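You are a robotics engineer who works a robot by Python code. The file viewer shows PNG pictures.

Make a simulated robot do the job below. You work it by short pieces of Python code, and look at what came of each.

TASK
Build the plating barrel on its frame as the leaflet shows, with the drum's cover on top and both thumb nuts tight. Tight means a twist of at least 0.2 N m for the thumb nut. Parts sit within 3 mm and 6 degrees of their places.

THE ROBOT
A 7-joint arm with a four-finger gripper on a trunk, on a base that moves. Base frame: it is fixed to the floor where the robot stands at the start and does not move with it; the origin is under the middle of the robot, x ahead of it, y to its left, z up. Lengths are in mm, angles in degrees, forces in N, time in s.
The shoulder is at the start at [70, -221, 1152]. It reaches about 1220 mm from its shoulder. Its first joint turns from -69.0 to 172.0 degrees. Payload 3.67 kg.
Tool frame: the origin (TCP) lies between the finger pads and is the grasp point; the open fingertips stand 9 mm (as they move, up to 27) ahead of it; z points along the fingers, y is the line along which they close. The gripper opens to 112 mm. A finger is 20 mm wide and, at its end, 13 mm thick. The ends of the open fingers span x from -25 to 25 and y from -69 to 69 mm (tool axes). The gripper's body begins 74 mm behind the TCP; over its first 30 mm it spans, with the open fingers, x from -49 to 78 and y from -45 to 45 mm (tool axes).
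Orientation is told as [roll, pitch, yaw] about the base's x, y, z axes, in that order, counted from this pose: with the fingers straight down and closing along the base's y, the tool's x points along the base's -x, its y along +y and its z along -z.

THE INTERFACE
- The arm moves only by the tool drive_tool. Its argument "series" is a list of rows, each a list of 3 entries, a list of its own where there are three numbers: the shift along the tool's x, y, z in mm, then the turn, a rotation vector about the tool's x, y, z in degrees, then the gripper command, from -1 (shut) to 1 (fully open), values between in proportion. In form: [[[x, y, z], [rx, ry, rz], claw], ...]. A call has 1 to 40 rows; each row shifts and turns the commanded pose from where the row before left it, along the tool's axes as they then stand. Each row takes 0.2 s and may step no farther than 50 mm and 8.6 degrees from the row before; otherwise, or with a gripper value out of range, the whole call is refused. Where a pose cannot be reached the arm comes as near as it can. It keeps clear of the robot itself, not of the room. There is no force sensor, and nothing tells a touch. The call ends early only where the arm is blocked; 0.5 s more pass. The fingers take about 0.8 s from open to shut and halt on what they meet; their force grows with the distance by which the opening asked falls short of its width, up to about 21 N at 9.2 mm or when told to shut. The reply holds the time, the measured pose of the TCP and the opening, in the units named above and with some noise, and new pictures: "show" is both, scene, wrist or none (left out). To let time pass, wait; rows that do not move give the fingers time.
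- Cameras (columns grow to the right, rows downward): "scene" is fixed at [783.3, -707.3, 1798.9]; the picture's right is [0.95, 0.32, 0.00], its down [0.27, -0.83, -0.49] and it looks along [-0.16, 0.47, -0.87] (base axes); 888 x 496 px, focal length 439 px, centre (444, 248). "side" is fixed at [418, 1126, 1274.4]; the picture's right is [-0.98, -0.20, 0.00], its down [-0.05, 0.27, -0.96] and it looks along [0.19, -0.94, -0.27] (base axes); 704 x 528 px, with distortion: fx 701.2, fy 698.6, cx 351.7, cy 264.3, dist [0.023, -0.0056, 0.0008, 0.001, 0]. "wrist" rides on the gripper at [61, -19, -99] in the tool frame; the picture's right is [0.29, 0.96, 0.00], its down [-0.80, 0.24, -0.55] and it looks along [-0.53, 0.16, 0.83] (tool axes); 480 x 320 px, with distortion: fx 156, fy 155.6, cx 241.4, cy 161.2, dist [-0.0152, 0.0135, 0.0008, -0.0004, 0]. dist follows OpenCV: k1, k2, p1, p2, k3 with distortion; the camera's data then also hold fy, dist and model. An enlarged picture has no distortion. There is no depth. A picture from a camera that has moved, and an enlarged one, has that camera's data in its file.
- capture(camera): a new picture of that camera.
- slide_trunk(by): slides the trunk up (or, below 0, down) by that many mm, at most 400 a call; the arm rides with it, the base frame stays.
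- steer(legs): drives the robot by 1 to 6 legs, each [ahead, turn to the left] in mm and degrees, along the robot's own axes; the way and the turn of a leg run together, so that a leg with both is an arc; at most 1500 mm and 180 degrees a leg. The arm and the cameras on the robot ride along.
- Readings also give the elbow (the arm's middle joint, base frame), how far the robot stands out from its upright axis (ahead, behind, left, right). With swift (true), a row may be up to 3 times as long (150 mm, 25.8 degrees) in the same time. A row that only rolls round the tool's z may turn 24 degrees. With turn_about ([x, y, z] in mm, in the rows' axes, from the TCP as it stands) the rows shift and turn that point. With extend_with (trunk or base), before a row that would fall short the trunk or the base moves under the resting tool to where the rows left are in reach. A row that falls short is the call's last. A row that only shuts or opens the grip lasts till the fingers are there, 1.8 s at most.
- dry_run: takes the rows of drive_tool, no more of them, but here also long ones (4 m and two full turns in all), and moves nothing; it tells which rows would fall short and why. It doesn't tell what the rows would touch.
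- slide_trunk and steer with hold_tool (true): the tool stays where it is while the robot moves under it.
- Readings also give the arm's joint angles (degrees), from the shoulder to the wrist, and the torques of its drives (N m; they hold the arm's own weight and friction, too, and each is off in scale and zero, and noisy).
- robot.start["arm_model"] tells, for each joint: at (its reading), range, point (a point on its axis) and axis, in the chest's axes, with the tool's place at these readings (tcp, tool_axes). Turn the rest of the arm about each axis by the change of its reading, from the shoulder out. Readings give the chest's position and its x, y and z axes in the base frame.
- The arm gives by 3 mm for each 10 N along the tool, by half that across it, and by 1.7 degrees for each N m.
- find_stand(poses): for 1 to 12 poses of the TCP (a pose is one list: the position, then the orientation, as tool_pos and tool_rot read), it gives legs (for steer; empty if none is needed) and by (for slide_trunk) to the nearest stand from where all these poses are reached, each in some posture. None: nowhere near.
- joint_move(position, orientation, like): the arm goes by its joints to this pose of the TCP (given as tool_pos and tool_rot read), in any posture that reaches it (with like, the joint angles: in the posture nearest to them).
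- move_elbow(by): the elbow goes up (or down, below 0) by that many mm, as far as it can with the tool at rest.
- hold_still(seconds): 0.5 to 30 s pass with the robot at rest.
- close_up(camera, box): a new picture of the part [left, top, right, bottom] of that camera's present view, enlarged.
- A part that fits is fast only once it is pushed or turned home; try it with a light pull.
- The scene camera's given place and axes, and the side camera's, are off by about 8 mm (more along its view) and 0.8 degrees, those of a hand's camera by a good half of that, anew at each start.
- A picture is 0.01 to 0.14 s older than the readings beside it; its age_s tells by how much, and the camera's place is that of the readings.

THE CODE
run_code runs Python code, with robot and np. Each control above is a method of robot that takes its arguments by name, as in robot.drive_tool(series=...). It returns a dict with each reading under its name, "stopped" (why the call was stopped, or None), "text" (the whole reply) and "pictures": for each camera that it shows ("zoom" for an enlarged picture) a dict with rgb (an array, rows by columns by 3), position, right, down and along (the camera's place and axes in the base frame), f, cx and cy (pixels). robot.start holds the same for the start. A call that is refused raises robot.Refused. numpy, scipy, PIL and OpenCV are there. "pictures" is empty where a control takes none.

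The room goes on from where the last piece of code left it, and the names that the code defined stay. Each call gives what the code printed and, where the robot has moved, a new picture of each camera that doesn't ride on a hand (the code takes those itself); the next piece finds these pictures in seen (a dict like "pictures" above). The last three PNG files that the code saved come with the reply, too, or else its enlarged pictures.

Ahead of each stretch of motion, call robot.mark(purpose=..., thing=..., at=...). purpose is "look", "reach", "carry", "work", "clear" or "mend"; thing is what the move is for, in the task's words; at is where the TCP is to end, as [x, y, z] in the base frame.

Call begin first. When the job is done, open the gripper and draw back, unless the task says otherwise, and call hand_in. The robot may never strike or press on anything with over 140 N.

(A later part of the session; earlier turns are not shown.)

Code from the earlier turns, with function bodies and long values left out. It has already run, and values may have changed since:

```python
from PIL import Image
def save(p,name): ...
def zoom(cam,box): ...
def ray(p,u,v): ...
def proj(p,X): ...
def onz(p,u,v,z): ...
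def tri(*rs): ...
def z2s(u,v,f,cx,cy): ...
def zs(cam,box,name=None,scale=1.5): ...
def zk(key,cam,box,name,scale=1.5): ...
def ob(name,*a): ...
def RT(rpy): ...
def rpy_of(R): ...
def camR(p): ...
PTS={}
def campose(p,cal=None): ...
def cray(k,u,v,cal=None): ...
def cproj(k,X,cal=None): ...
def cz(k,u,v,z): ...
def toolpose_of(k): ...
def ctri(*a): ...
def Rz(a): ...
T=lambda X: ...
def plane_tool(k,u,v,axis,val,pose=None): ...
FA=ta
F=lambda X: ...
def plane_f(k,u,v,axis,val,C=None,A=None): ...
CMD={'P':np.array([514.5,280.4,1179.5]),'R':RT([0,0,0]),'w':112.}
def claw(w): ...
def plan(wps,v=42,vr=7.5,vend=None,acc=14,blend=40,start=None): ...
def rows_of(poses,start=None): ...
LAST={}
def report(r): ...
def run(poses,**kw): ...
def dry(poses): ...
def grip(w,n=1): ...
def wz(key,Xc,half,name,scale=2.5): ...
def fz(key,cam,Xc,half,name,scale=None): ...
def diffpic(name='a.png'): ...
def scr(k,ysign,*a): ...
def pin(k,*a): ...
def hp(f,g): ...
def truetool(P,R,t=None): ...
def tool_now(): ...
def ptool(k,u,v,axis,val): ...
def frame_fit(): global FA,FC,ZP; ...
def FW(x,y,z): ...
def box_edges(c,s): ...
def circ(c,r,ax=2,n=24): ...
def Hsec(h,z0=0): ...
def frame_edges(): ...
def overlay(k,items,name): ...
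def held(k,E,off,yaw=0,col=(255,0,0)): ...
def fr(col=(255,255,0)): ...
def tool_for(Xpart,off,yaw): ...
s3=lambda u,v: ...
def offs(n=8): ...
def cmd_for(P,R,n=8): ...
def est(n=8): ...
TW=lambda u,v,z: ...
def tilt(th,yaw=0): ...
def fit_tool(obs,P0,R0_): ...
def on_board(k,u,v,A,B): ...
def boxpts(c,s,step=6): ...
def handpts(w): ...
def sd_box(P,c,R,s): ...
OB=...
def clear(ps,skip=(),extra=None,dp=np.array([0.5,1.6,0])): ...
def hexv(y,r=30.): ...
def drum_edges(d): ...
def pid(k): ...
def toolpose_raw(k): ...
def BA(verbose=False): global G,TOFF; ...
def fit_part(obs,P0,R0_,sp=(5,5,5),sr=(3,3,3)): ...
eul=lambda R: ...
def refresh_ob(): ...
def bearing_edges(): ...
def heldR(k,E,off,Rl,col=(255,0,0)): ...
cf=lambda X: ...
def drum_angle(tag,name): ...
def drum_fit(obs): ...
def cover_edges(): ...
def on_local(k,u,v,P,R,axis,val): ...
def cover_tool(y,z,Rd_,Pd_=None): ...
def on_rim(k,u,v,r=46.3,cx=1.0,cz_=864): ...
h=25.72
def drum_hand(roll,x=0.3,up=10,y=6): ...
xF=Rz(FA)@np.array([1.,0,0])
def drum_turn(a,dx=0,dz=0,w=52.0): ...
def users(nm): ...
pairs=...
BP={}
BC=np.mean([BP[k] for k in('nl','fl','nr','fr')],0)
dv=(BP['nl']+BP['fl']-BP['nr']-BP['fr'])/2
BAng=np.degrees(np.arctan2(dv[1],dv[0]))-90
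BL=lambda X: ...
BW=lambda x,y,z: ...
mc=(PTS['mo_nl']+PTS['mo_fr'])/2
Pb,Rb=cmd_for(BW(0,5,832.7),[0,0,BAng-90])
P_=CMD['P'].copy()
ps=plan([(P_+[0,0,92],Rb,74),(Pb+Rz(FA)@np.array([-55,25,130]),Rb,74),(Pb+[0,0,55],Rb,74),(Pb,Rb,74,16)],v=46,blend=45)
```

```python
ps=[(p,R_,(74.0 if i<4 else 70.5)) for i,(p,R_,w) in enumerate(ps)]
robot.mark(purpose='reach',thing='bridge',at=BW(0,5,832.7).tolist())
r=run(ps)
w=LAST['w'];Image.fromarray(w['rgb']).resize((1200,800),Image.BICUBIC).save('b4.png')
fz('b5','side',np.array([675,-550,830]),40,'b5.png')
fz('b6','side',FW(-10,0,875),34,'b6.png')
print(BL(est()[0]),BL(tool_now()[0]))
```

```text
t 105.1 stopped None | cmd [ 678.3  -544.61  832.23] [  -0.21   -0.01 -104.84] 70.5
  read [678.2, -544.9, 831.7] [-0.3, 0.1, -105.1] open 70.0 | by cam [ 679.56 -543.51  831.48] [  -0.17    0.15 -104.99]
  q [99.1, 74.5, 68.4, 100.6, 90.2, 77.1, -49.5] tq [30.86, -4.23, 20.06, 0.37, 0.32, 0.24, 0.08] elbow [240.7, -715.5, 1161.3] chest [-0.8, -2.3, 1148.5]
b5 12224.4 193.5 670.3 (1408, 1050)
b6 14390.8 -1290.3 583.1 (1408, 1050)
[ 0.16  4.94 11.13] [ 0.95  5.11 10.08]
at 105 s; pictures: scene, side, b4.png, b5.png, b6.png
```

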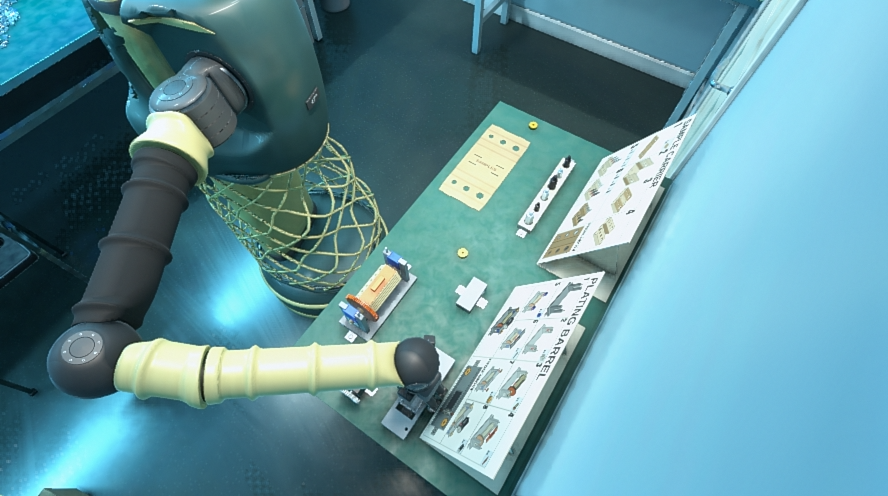

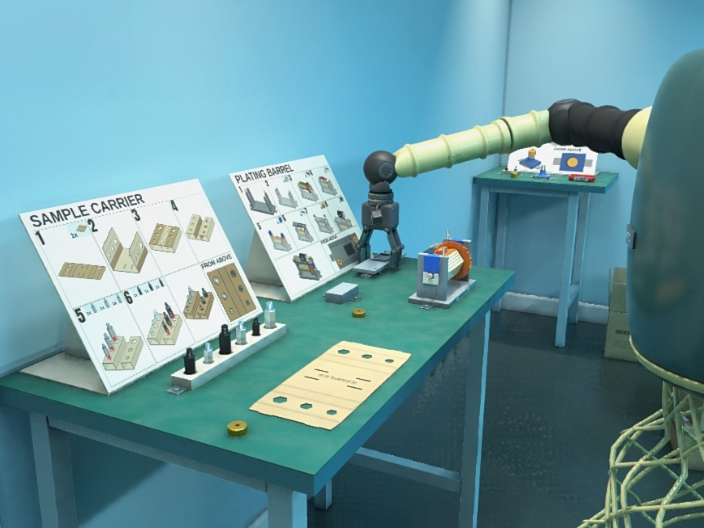

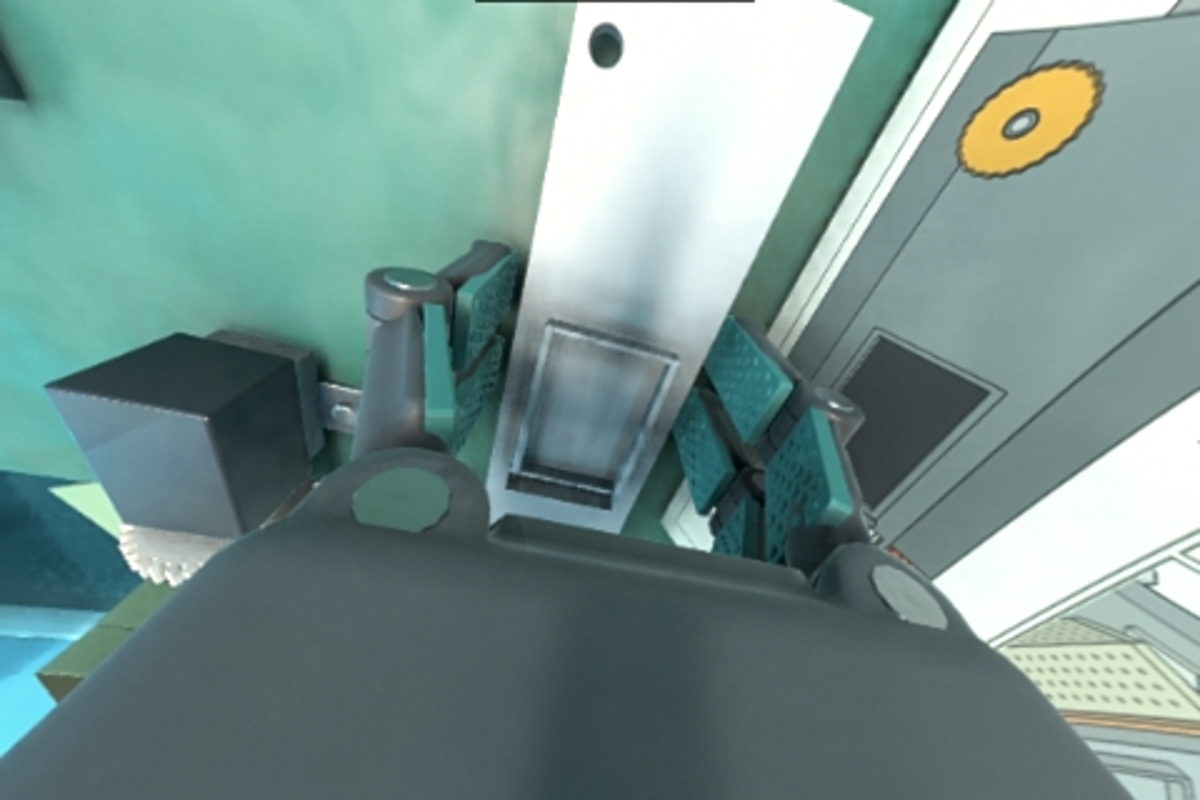

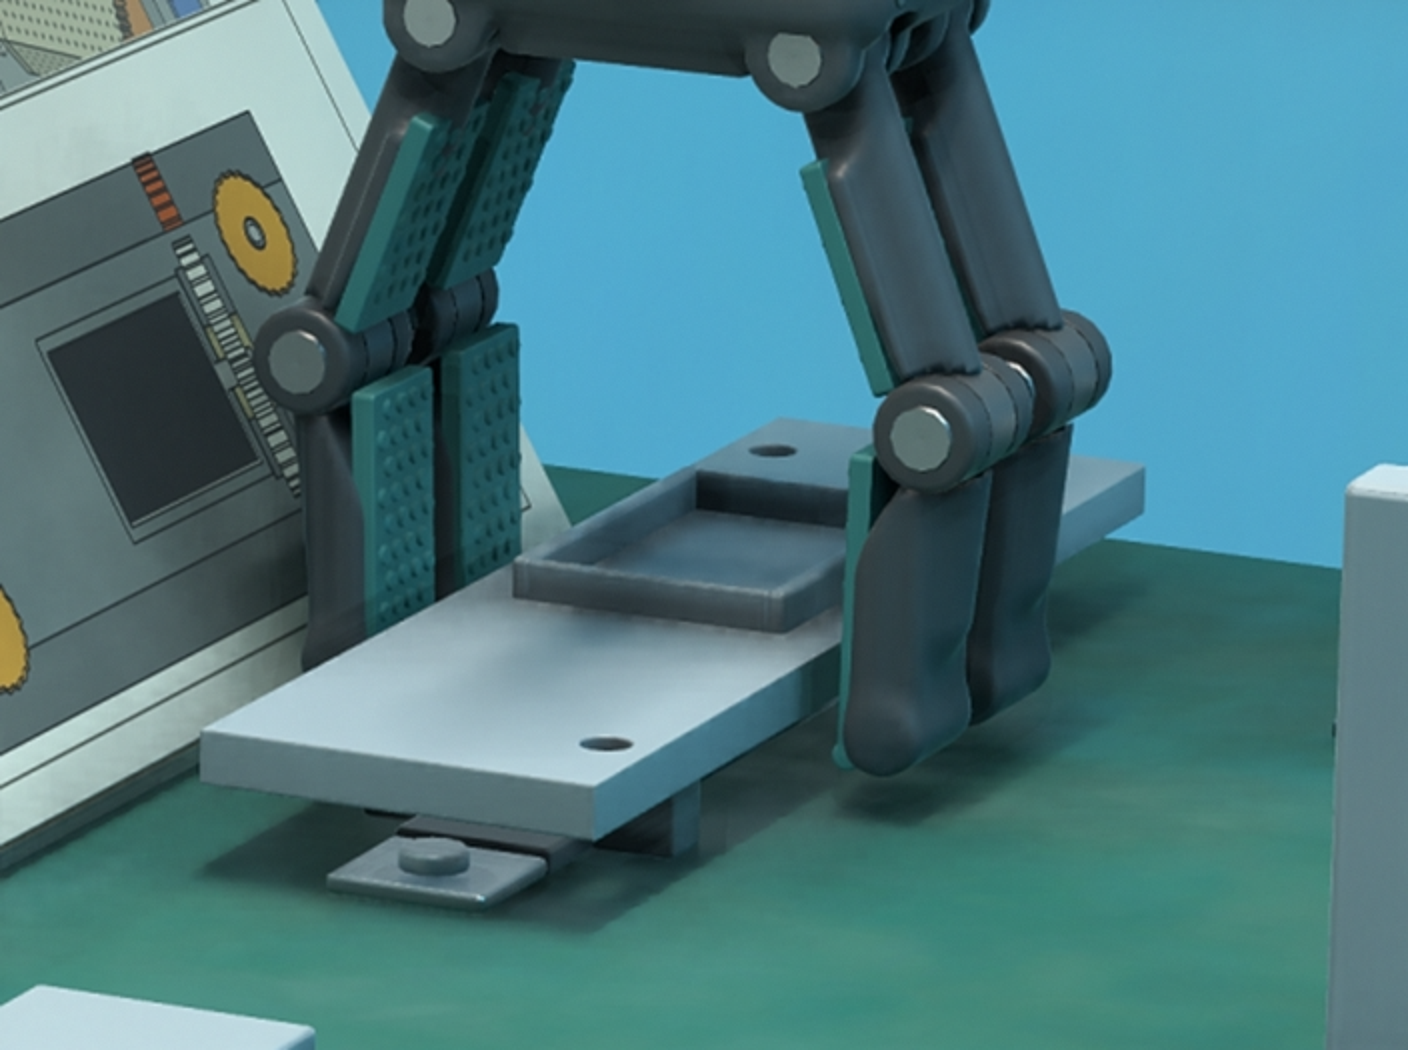

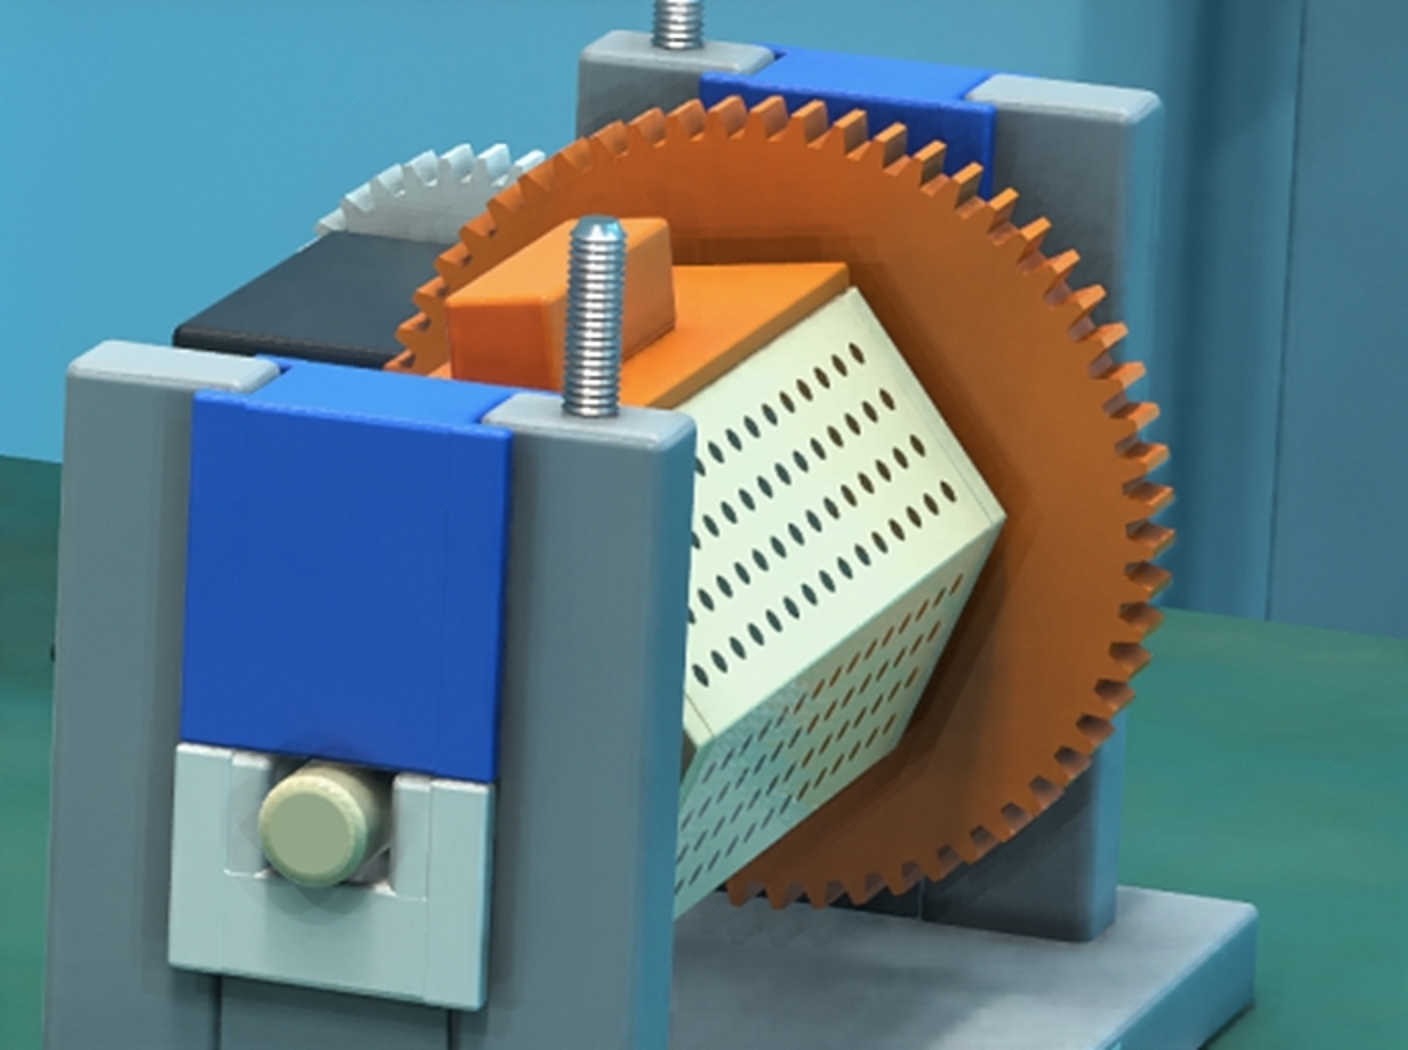

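```python
for k,ob in [('a2',[((-29.7,-44.5,0),'a2',932,497),((-14.85,-44.5,h),'a2',843,371),((0,95,0),'a2',540,683)]),('a28',[((-29.7,-44.5,0),'a28',1004,497),((-14.85,-44.5,h),'a28',838,280),((0,95,0),'a28',316,833)]),('b6',[((-29.7,-44.5,0),'b6',1006,517),((-14.85,-44.5,h),'b6',855,288),((0,95,0),'b6',313,832)])]:
    print(k);drum_fit(ob)
r=run(grip(45))
zk('b7','wrist',[200,0,360,107],'b7.png',2.5)
zk('b8','wrist',[170,100,320,220],'b8.png',2.5)
fz('b9','side',FW(-10,0,875),34,'b9.png')
```

```text
a2
fit res [0.06 0.13 0.04]
drum [  0.38  -0.87 863.75] [-0.03 10.3   0.09]
a28
fit res [0.07 0.1  0.06]
drum [  0.23  -1.21 863.77] [ 0.04 12.46  0.23]
b6
fit res [0.14 0.16 0.07]
drum [  0.4   -1.23 863.81] [0.04 8.14 0.14]
t 105.6 stopped None | cmd [ 678.3  -544.61  832.23] [  -0.21   -0.01 -104.84] 45
  read [677.3, -544.1, 829.7] [-0.3, 0.1, -105.1] open 59.5 | by cam [ 677.26 -543.79  831.78] [  -0.15    0.17 -104.93]
  q [99.1, 74.7, 68.4, 100.8, 90.2, 77.1, -49.4] tq [30.59, -3.73, 20.26, 0.33, 0.28, 0.14, 0.02] elbow [237.4, -713.4, 1160.9] chest [-0.8, -2.1, 1148.5]
b7 1163.25 311.0 1207.0 (1200, 800)
b8 1032.5 576.0 409.0 (1200, 800)
b9 14390.8 -1290.3 583.1 (1408, 1050)
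at 106 s; pictures: scene, side, b7.png, b8.png, b9.png
```

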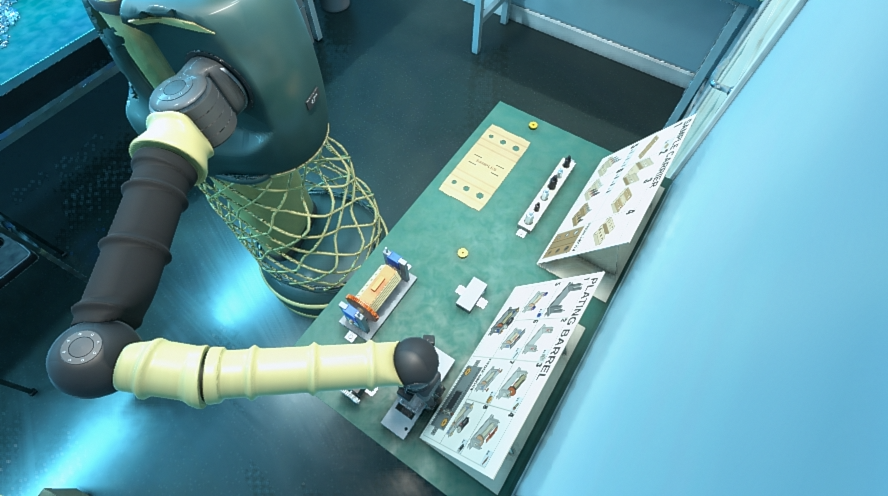

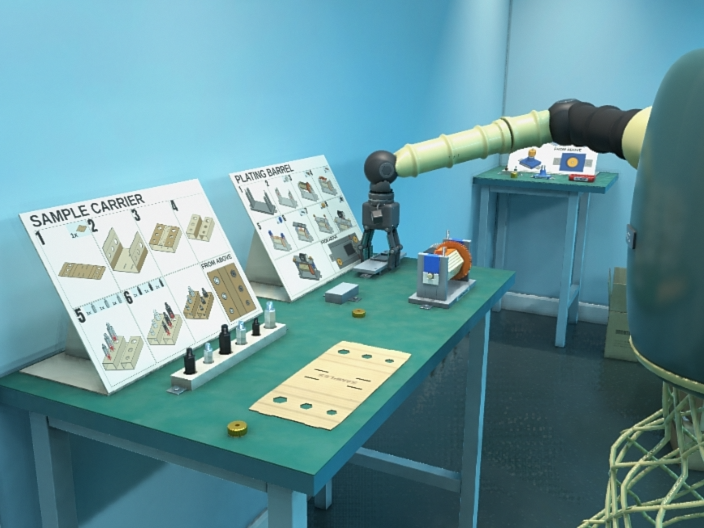

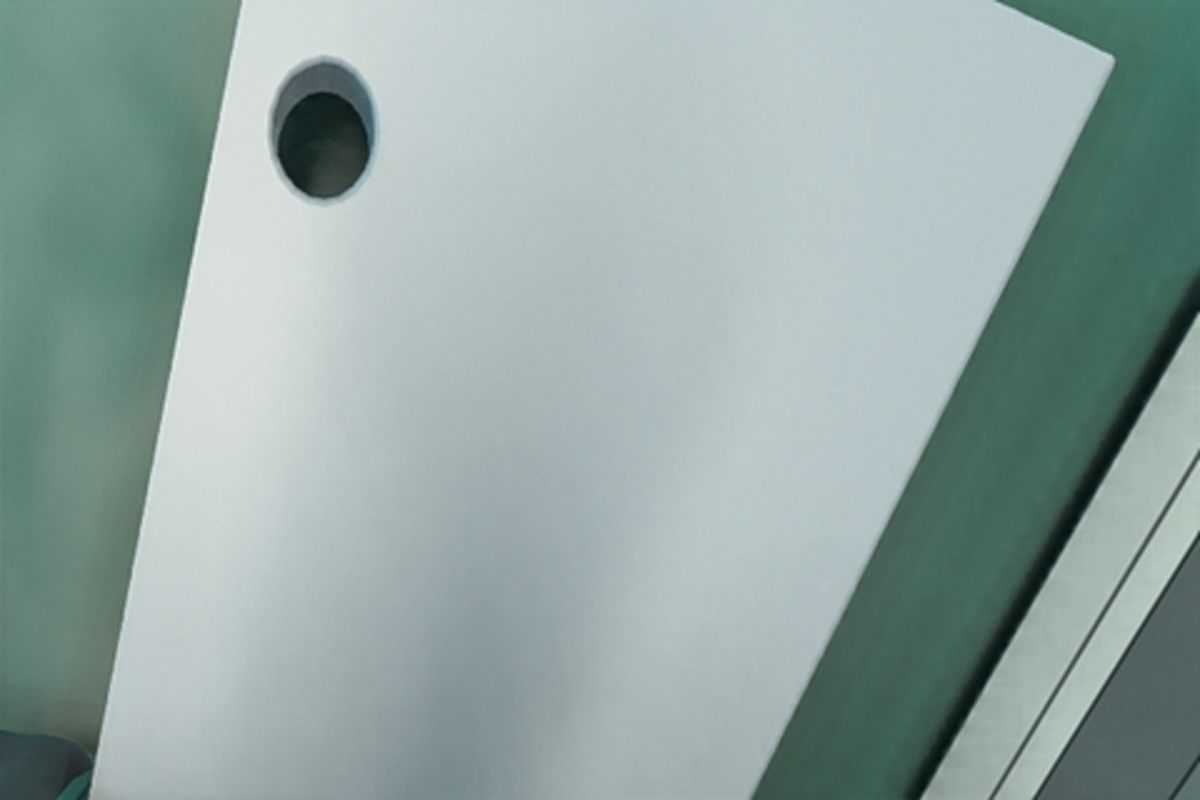

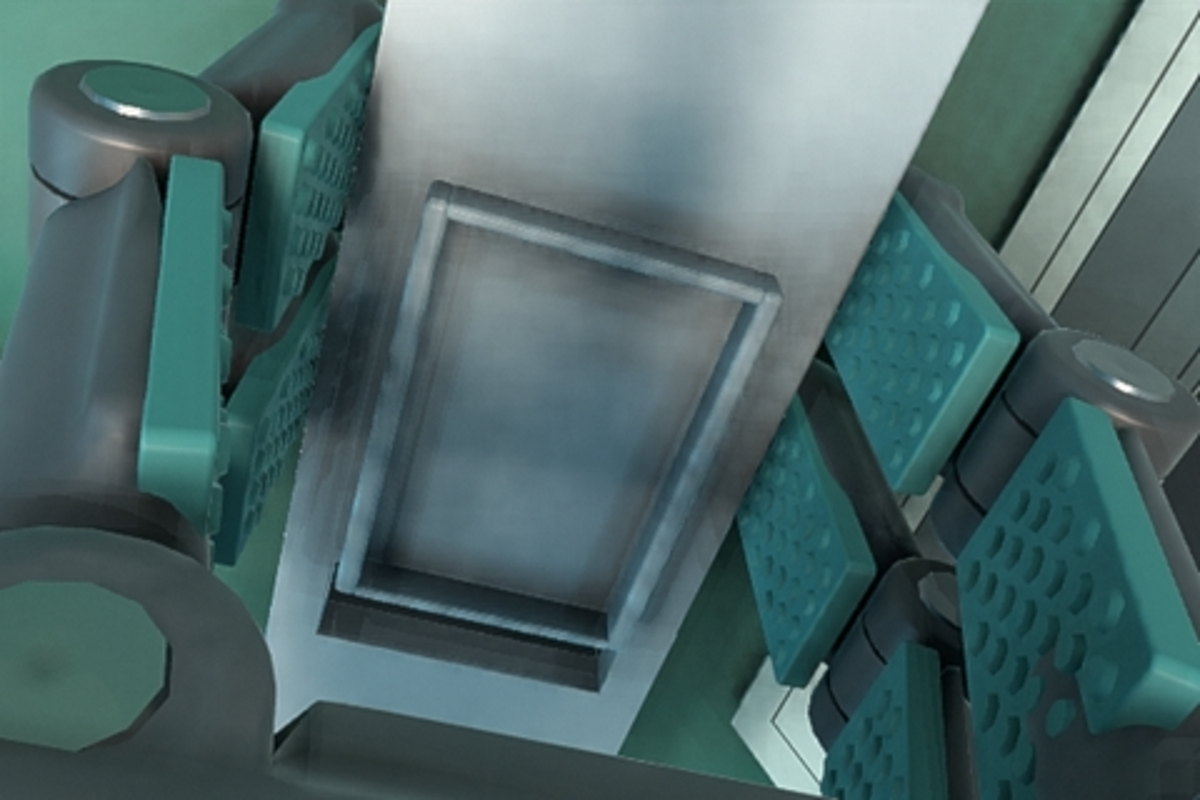

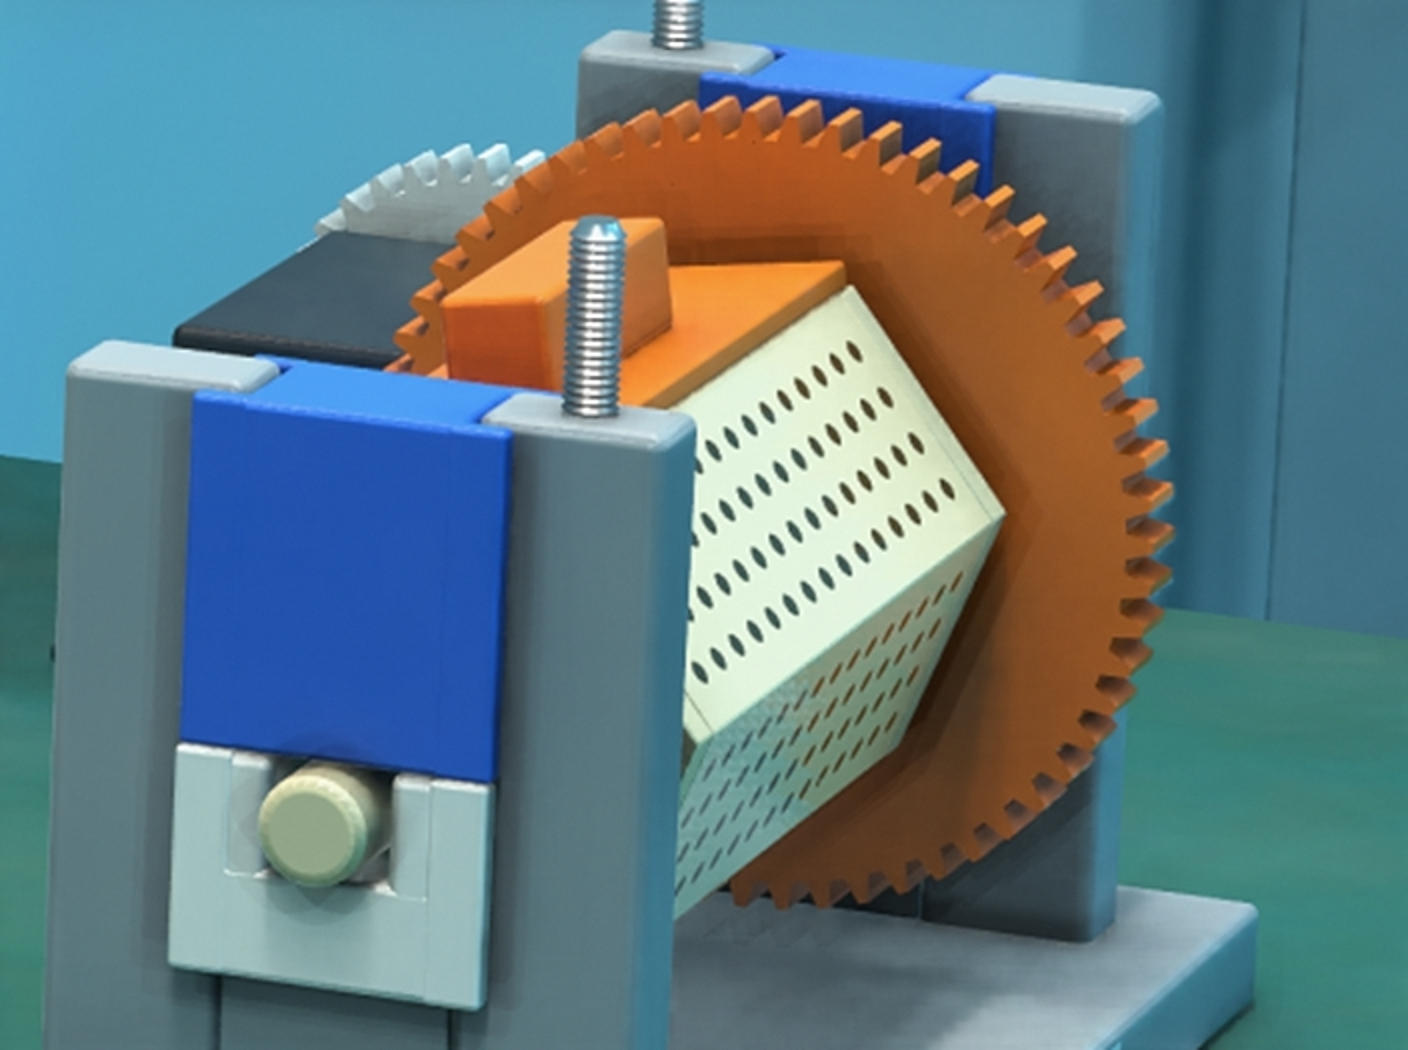

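```python
zt=10.6
for n,k,u,v,dz in [('hole top','b7',324,55,0),('hole bot','b7',323,206,0),('hole l','b7',268,131,0),('hole r','b7',379,131,0),('in top','b7',324,62,.4),('in bot','b7',323,199,.4),('low top','b7',324,92,7.7),('low l','b7',279,148,7.7),('low r','b7',370,148,7.7),
  ('edge n1','b7',242,1,0),('edge n2','b7',91,798,0),('corner fl','b7',1116,60,0),('end','b7',995,1,0),('edge f2','b7',750,799,0),('edge n3','b8',386,1,0),('edge n4','b8',267,628,0),('edge f3','b8',991,1,0),('edge f4','b8',618,753,0),('slot nr','b8',317,633,0),('slot fr','b8',599,691,0),('pock nl','b8',432,180,0),('pock fl','b8',775,275,0)]:
    print(n,ptool(k,u,v,2,zt+dz))
```

```text
hole top [ 79.91 -23.97  10.6 ]
hole bot [ 72.13 -21.64  10.6 ]
hole l [ 74.93 -26.67  10.6 ]
hole r [ 77.26 -18.99  10.6 ]
in top [ 79.65 -23.89  11.  ]
in bot [ 72.56 -21.77  11.  ]
low top [ 79.47 -23.76  18.3 ]
low l [ 75.41 -26.16  18.3 ]
low r [ 77.46 -19.4   18.3 ]
edge n1 [ 80.85 -30.2   10.6 ]
edge n2 [ 24.96 -29.97  10.6 ]
corner fl [95.87 29.56 10.6 ]
end [95.95 19.62 10.6 ]
edge f2 [42.93 29.6  10.6 ]
edge n3 [ 29.6  -30.31  10.6 ]
edge n4 [-64.96 -30.1   10.6 ]
edge f3 [47.85 29.86 10.6 ]
edge f4 [-77.1   30.03  10.6 ]
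slot nr [-63.81 -22.66  10.6 ]
slot fr [-63.6   22.41  10.6 ]
pock nl [ 11.97 -21.52  10.6 ]
pock fl [12.26 20.66 10.6 ]
at 106 s; pictures: none, as the robot has not moved
```

```python
bp=np.vstack([boxpts((-4,0,14.45),(199.5,59.5,7.7),6)])
OB.pop('bridge',None)
Ph,Rh=cmd_for(FW(0.4,4.1,949.0),[0,0,FA-90])
P_=CMD['P'].copy()
ps=plan([(P_+[0,0,70],None,None),(Ph+Rz(FA)@np.array([95,-50,22]),Rh,None),(Ph+[0,0,22],Rh,None),(Ph,Rh,None,12)],v=42,blend=45)
clear(ps,extra=(bp,59.5),dp=np.array([0,1.0,0.5]));dry(ps)
for p in ps: print(F(p[0]),rpy_of(p[1]),round(p[2],1))
```

```text
clear {'PB': (18.5, 0), 'table': (23.2, 0), 'postsL': (23.1, 11), 'postsR': (23.2, 11), 'studL': (3.2, 11), 'studR': (3.2, 11), 'gearF': (20.4, 11), 'handleF': (26.6, 11)}
12 rows; every row is in reach
[ 210.96 -121.36  845.64] [  -0.21   -0.01 -104.84] 45.0
[ 210.95 -121.36  872.26] [  -0.21   -0.01 -104.84] 45.0
[ 201.35 -115.14  903.83] [  -0.21   -0.02 -104.84] 45.0
[173.82 -97.33 924.38] [  -0.2    -0.02 -104.86] 45.0
[143.18 -77.51 942.65] [  -0.2    -0.03 -104.87] 45.0
[112.14 -57.75 959.6 ] [  -0.19   -0.03 -104.88] 45.0
[ 78.87 -38.33 969.05] [  -0.18   -0.04 -104.89] 45.0
[ 43.62 -19.43 970.75] [  -0.18   -0.04 -104.89] 45.0
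[ 16.23  -5.02 970.75] [  -0.18   -0.04 -104.89] 45.0
[  2.99   1.95 967.96] [  -0.18   -0.04 -104.89] 45.0
[  1.05   2.97 958.48] [  -0.18   -0.04 -104.89] 45.0
[  1.05   2.97 948.75] [  -0.18   -0.04 -104.89] 45.0
at 106 s; pictures: scene, side
```

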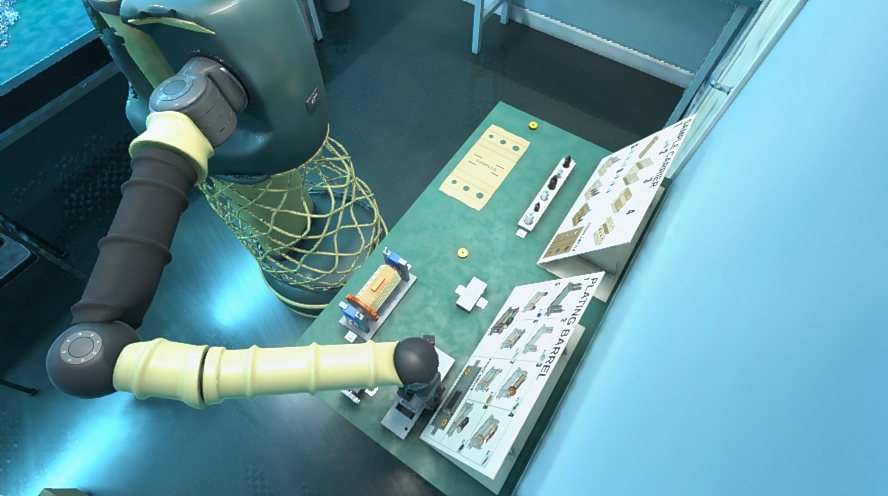

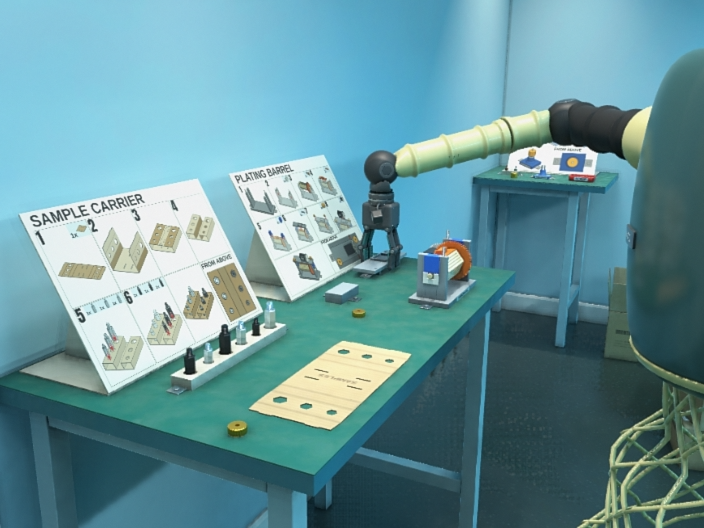

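```python
robot.mark(purpose='carry',thing='bridge',at=FW(0.4,4.1,926.0).tolist())
r=run(ps)
zk('b10','wrist',[205,0,285,53],'b10.png',2.5)
fz('b11','side',FW(0,10,915),40,'b11.png')
fz('b12','scene',FW(10,-70,930),30,'b12.png')
print(F(est()[0]),F(tool_now()[0]))
```

```text
t 108.4 stopped None | cmd [ 507.59 -370.32  948.75] [  -0.18   -0.04 -104.89] 45.0
  read [506.6, -370.1, 946.9] [0.0, 0.0, -105.0] open 59.5 | by cam [ 507.06 -368.71  948.15] [   0.08   -0.03 -104.93]
  q [110.9, 80.4, 70.9, 133.7, 93.6, 88.9, -22.3] tq [22.99, -10.21, 17.59, -0.99, 0.41, 0.24, 0.01] elbow [187.3, -729.1, 1174.9] chest [0.6, -0.2, 1143.3]
b10 2327.5 546.0 2415.0 (1200, 800)
b11 12224.4 -903.3 880.7 (1408, 1050)
b12 9601.349999999999 2613.8500000000004 -875.0 (1332, 744)
[  0.33   4.2  948.91] [ -0.56   4.35 948.14]
at 108 s; pictures: scene, side, b10.png, b11.png, b12.png
```

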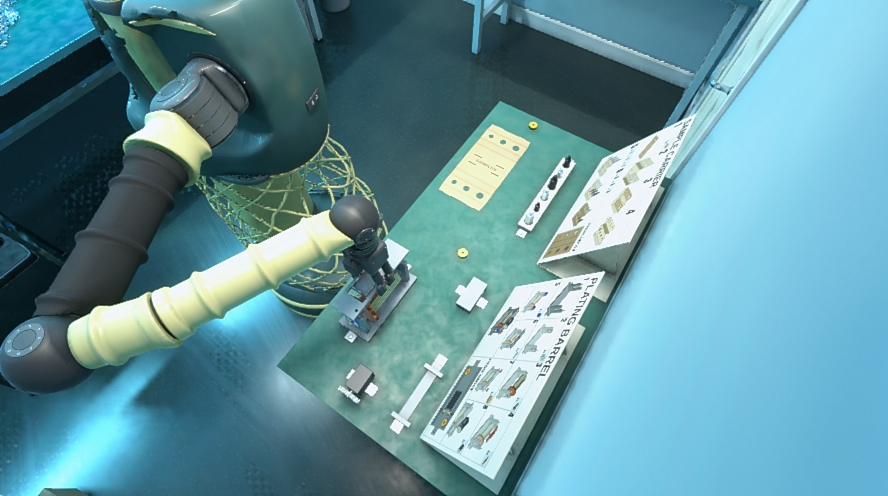

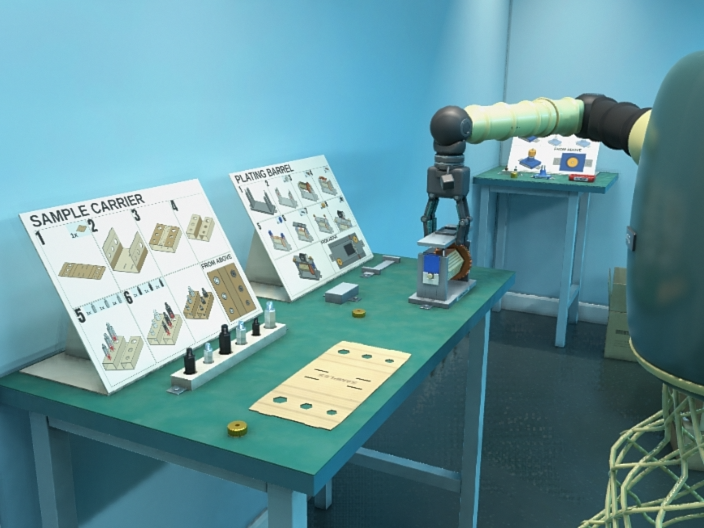

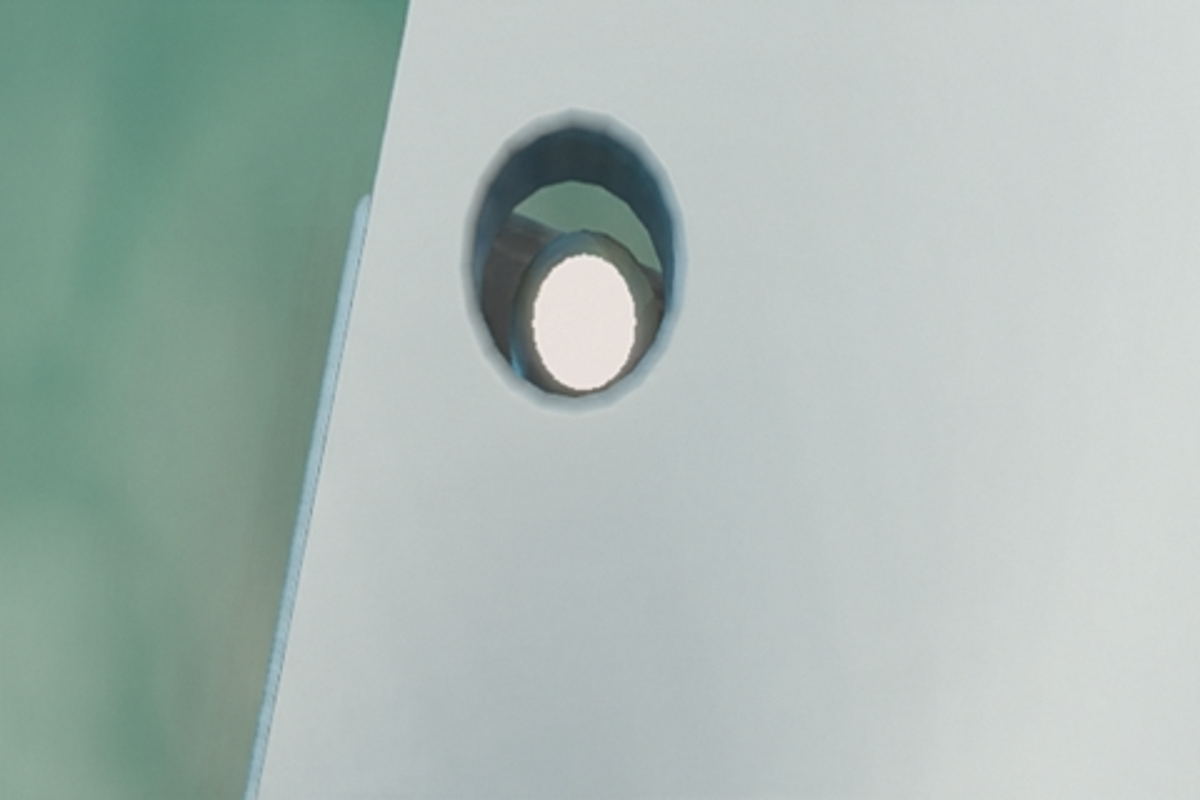

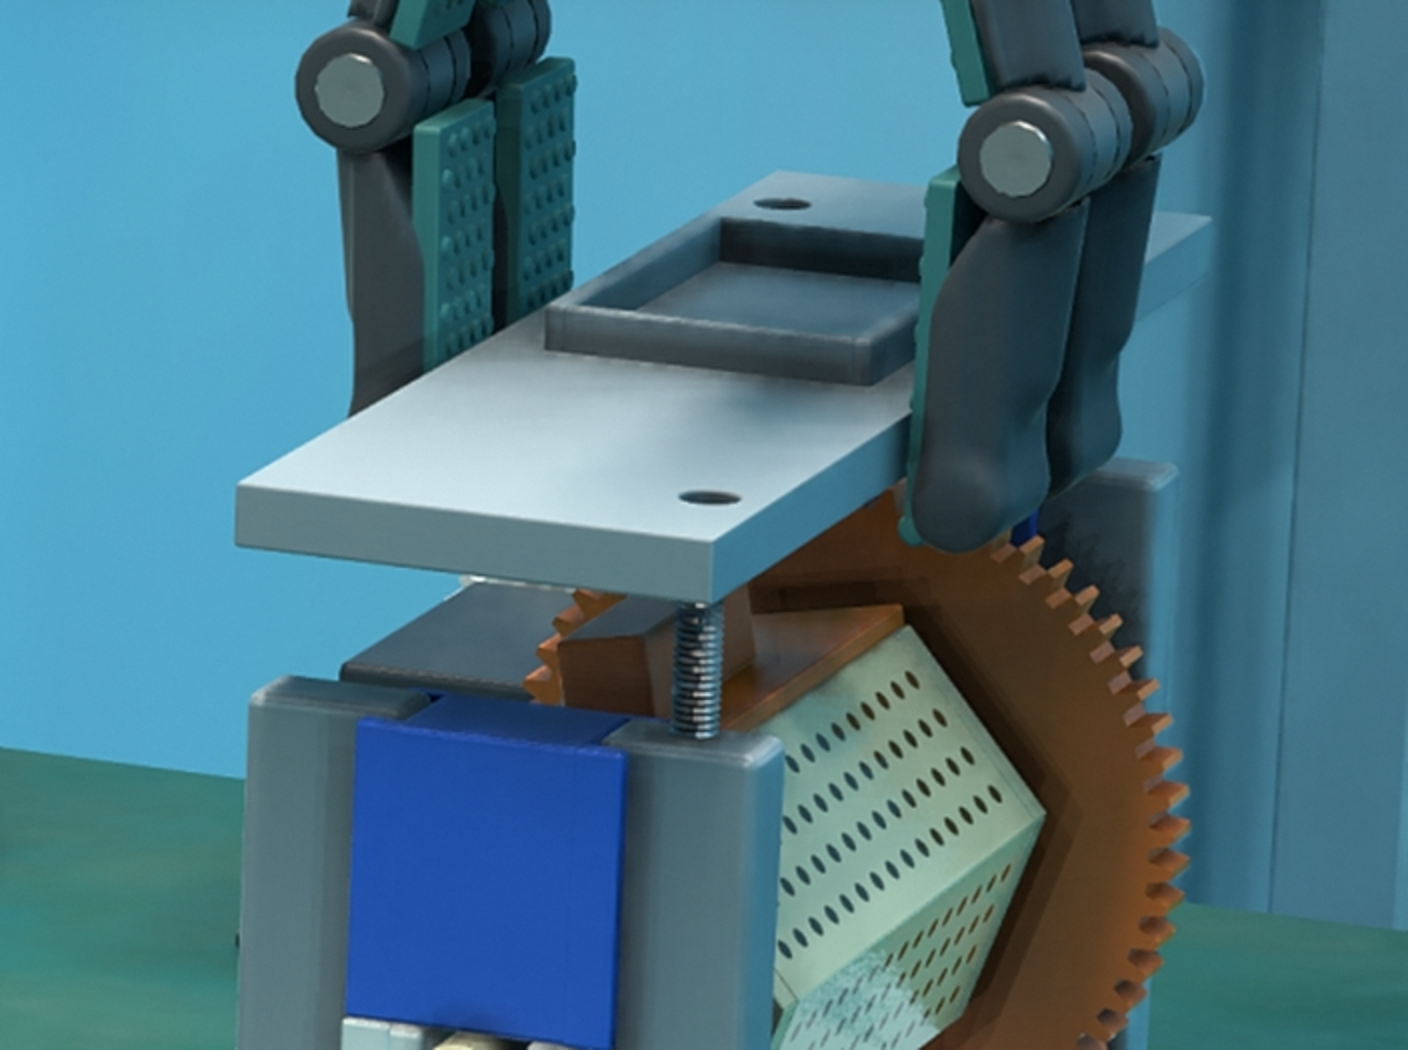

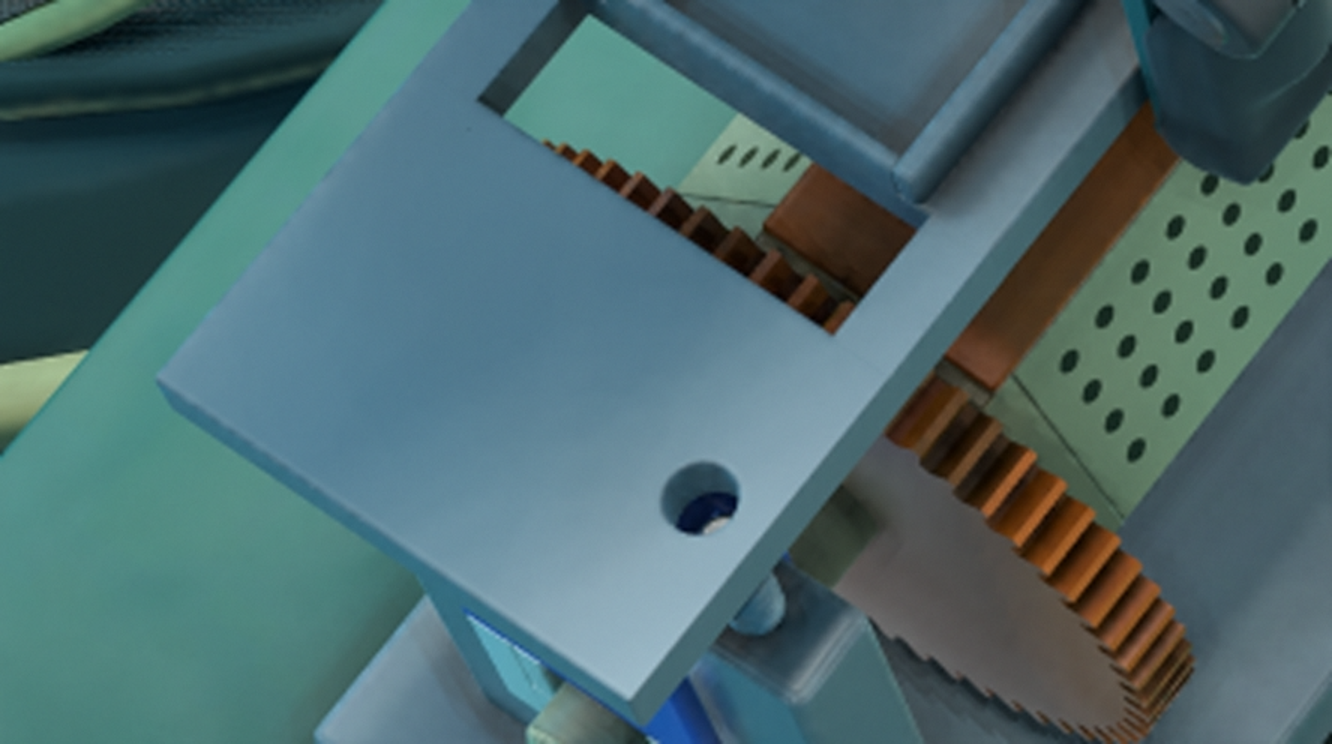

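```python
print('hole low',(ptool('b10',482,296,2,18.3)+ptool('b10',666,296,2,18.3))/2,'hole top',(ptool('b10',576,110,2,10.6)+ptool('b10',574,413,2,10.6))/2,(ptool('b10',463,262,2,10.6)+ptool('b10',687,262,2,10.6))/2)
for zz in(20,21,22): print('stud',ptool('b10',585,321,2,zz))
def tri2(a,b):
    o1,d1=cray(*a);o2,d2=cray(*b);t_=np.linalg.lstsq(np.stack([d1,-d2],1),o2-o1,rcond=None)[0];X1=o1+d1*t_[0];X2=o2+d2*t_[1];return (X1+X2)/2,np.linalg.norm(X1-X2)
X,e=tri2(('b12',700,498),('b11',783,204));print('hole R',F(X),e,'stud R',F(PTS['studR']))
X,e=tri2(('b12',158,378),('b11',1211,217));print('corner nr',F(X),e)
X,e=tri2(('b12',630,699),('b11',778,171));print('corner fr',F(X),e)
print('hole L',plane_f('b11',710,498,1,80.2),'stud L',plane_f('b11',695,737,1,80.2),plane_f('b11',699,615,1,80.2))
print('corners',plane_f('b11',711,541,1,99.9),plane_f('b11',238,484,1,99.9),plane_f('b11',710,602,1,99.9),plane_f('b11',236,544,1,99.9))
print('stud R base scene',F(cz('b12',757,608,907.72)),'side',plane_f('b6',678,42,1,-80),plane_f('a18',493,395,1,-80))
```

```text
hole low [ 76.44 -22.74  18.3 ] hole top [ 76.05 -22.66  10.6 ] [ 76.14 -22.69  10.6 ]
stud [ 76.13 -22.17  20.  ]
stud [ 76.28 -22.21  21.  ]
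stud [ 76.43 -22.24  22.  ]
hole R [ 21.87 -80.02 937.75] 0.13284498840919703 stud R [ 22.57 -79.98 927.75]
corner nr [-30.19 -99.68 937.77] 0.31730213433053445
corner fr [ 29.22 -99.69 937.74] 0.1372383552066933
hole L [-23.33  80.2  937.25] stud L [-22.87  80.2  907.85] [-22.65  80.2  922.84]
corners [-30.24  99.9  937.06] [ 28.91  99.9  937.03] [-30.48  99.9  929.73] [ 28.89  99.9  929.67]
stud R base scene [ 22.48 -79.9  907.72] side [ 22.3  -80.   908.38] [ 22.78 -80.   927.51]
at 108 s; pictures: none, as the robot has not moved
```

```python
P1=CMD['P']+xF*0.6+[0,0,-0.6]
r=run([(P1,CMD['R'],45.),(P1+[0,0,-2.5],CMD['R'],45.),(P1+[0,0,-6.5],CMD['R'],45.),(P1+[0,0,-10.5],CMD['R'],45.)])
zk('b13','wrist',[205,0,285,53],'b13.png',2.5)
fz('b14','side',FW(0,10,915),40,'b14.png')
fz('b15','scene',FW(10,-70,925),30,'b15.png')
```

```text
t 109.5 stopped None | cmd [ 508.17 -370.47  937.65] [  -0.18   -0.04 -104.89] 45.0
  read [507.6, -371.4, 936.2] [0.0, 0.1, -105.0] open 59.5 | by cam [ 508.25 -369.33  936.7 ] [   0.05    0.02 -105.02]
  q [110.3, 80.4, 70.2, 133.6, 92.6, 87.9, -22.4] tq [22.73, -8.94, 17.72, -0.59, 0.33, 0.17, -0.01] elbow [185.6, -731.6, 1173.7] chest [0.6, -0.2, 1143.3]
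b13 2327.5 546.0 2415.0 (1200, 800)
b14 12224.4 -903.3 880.7 (1408, 1050)
b15 9601.349999999999 2591.95 -896.9000000000001 (1332, 744)
at 110 s; pictures: scene, side, b13.png, b14.png, b15.png
```

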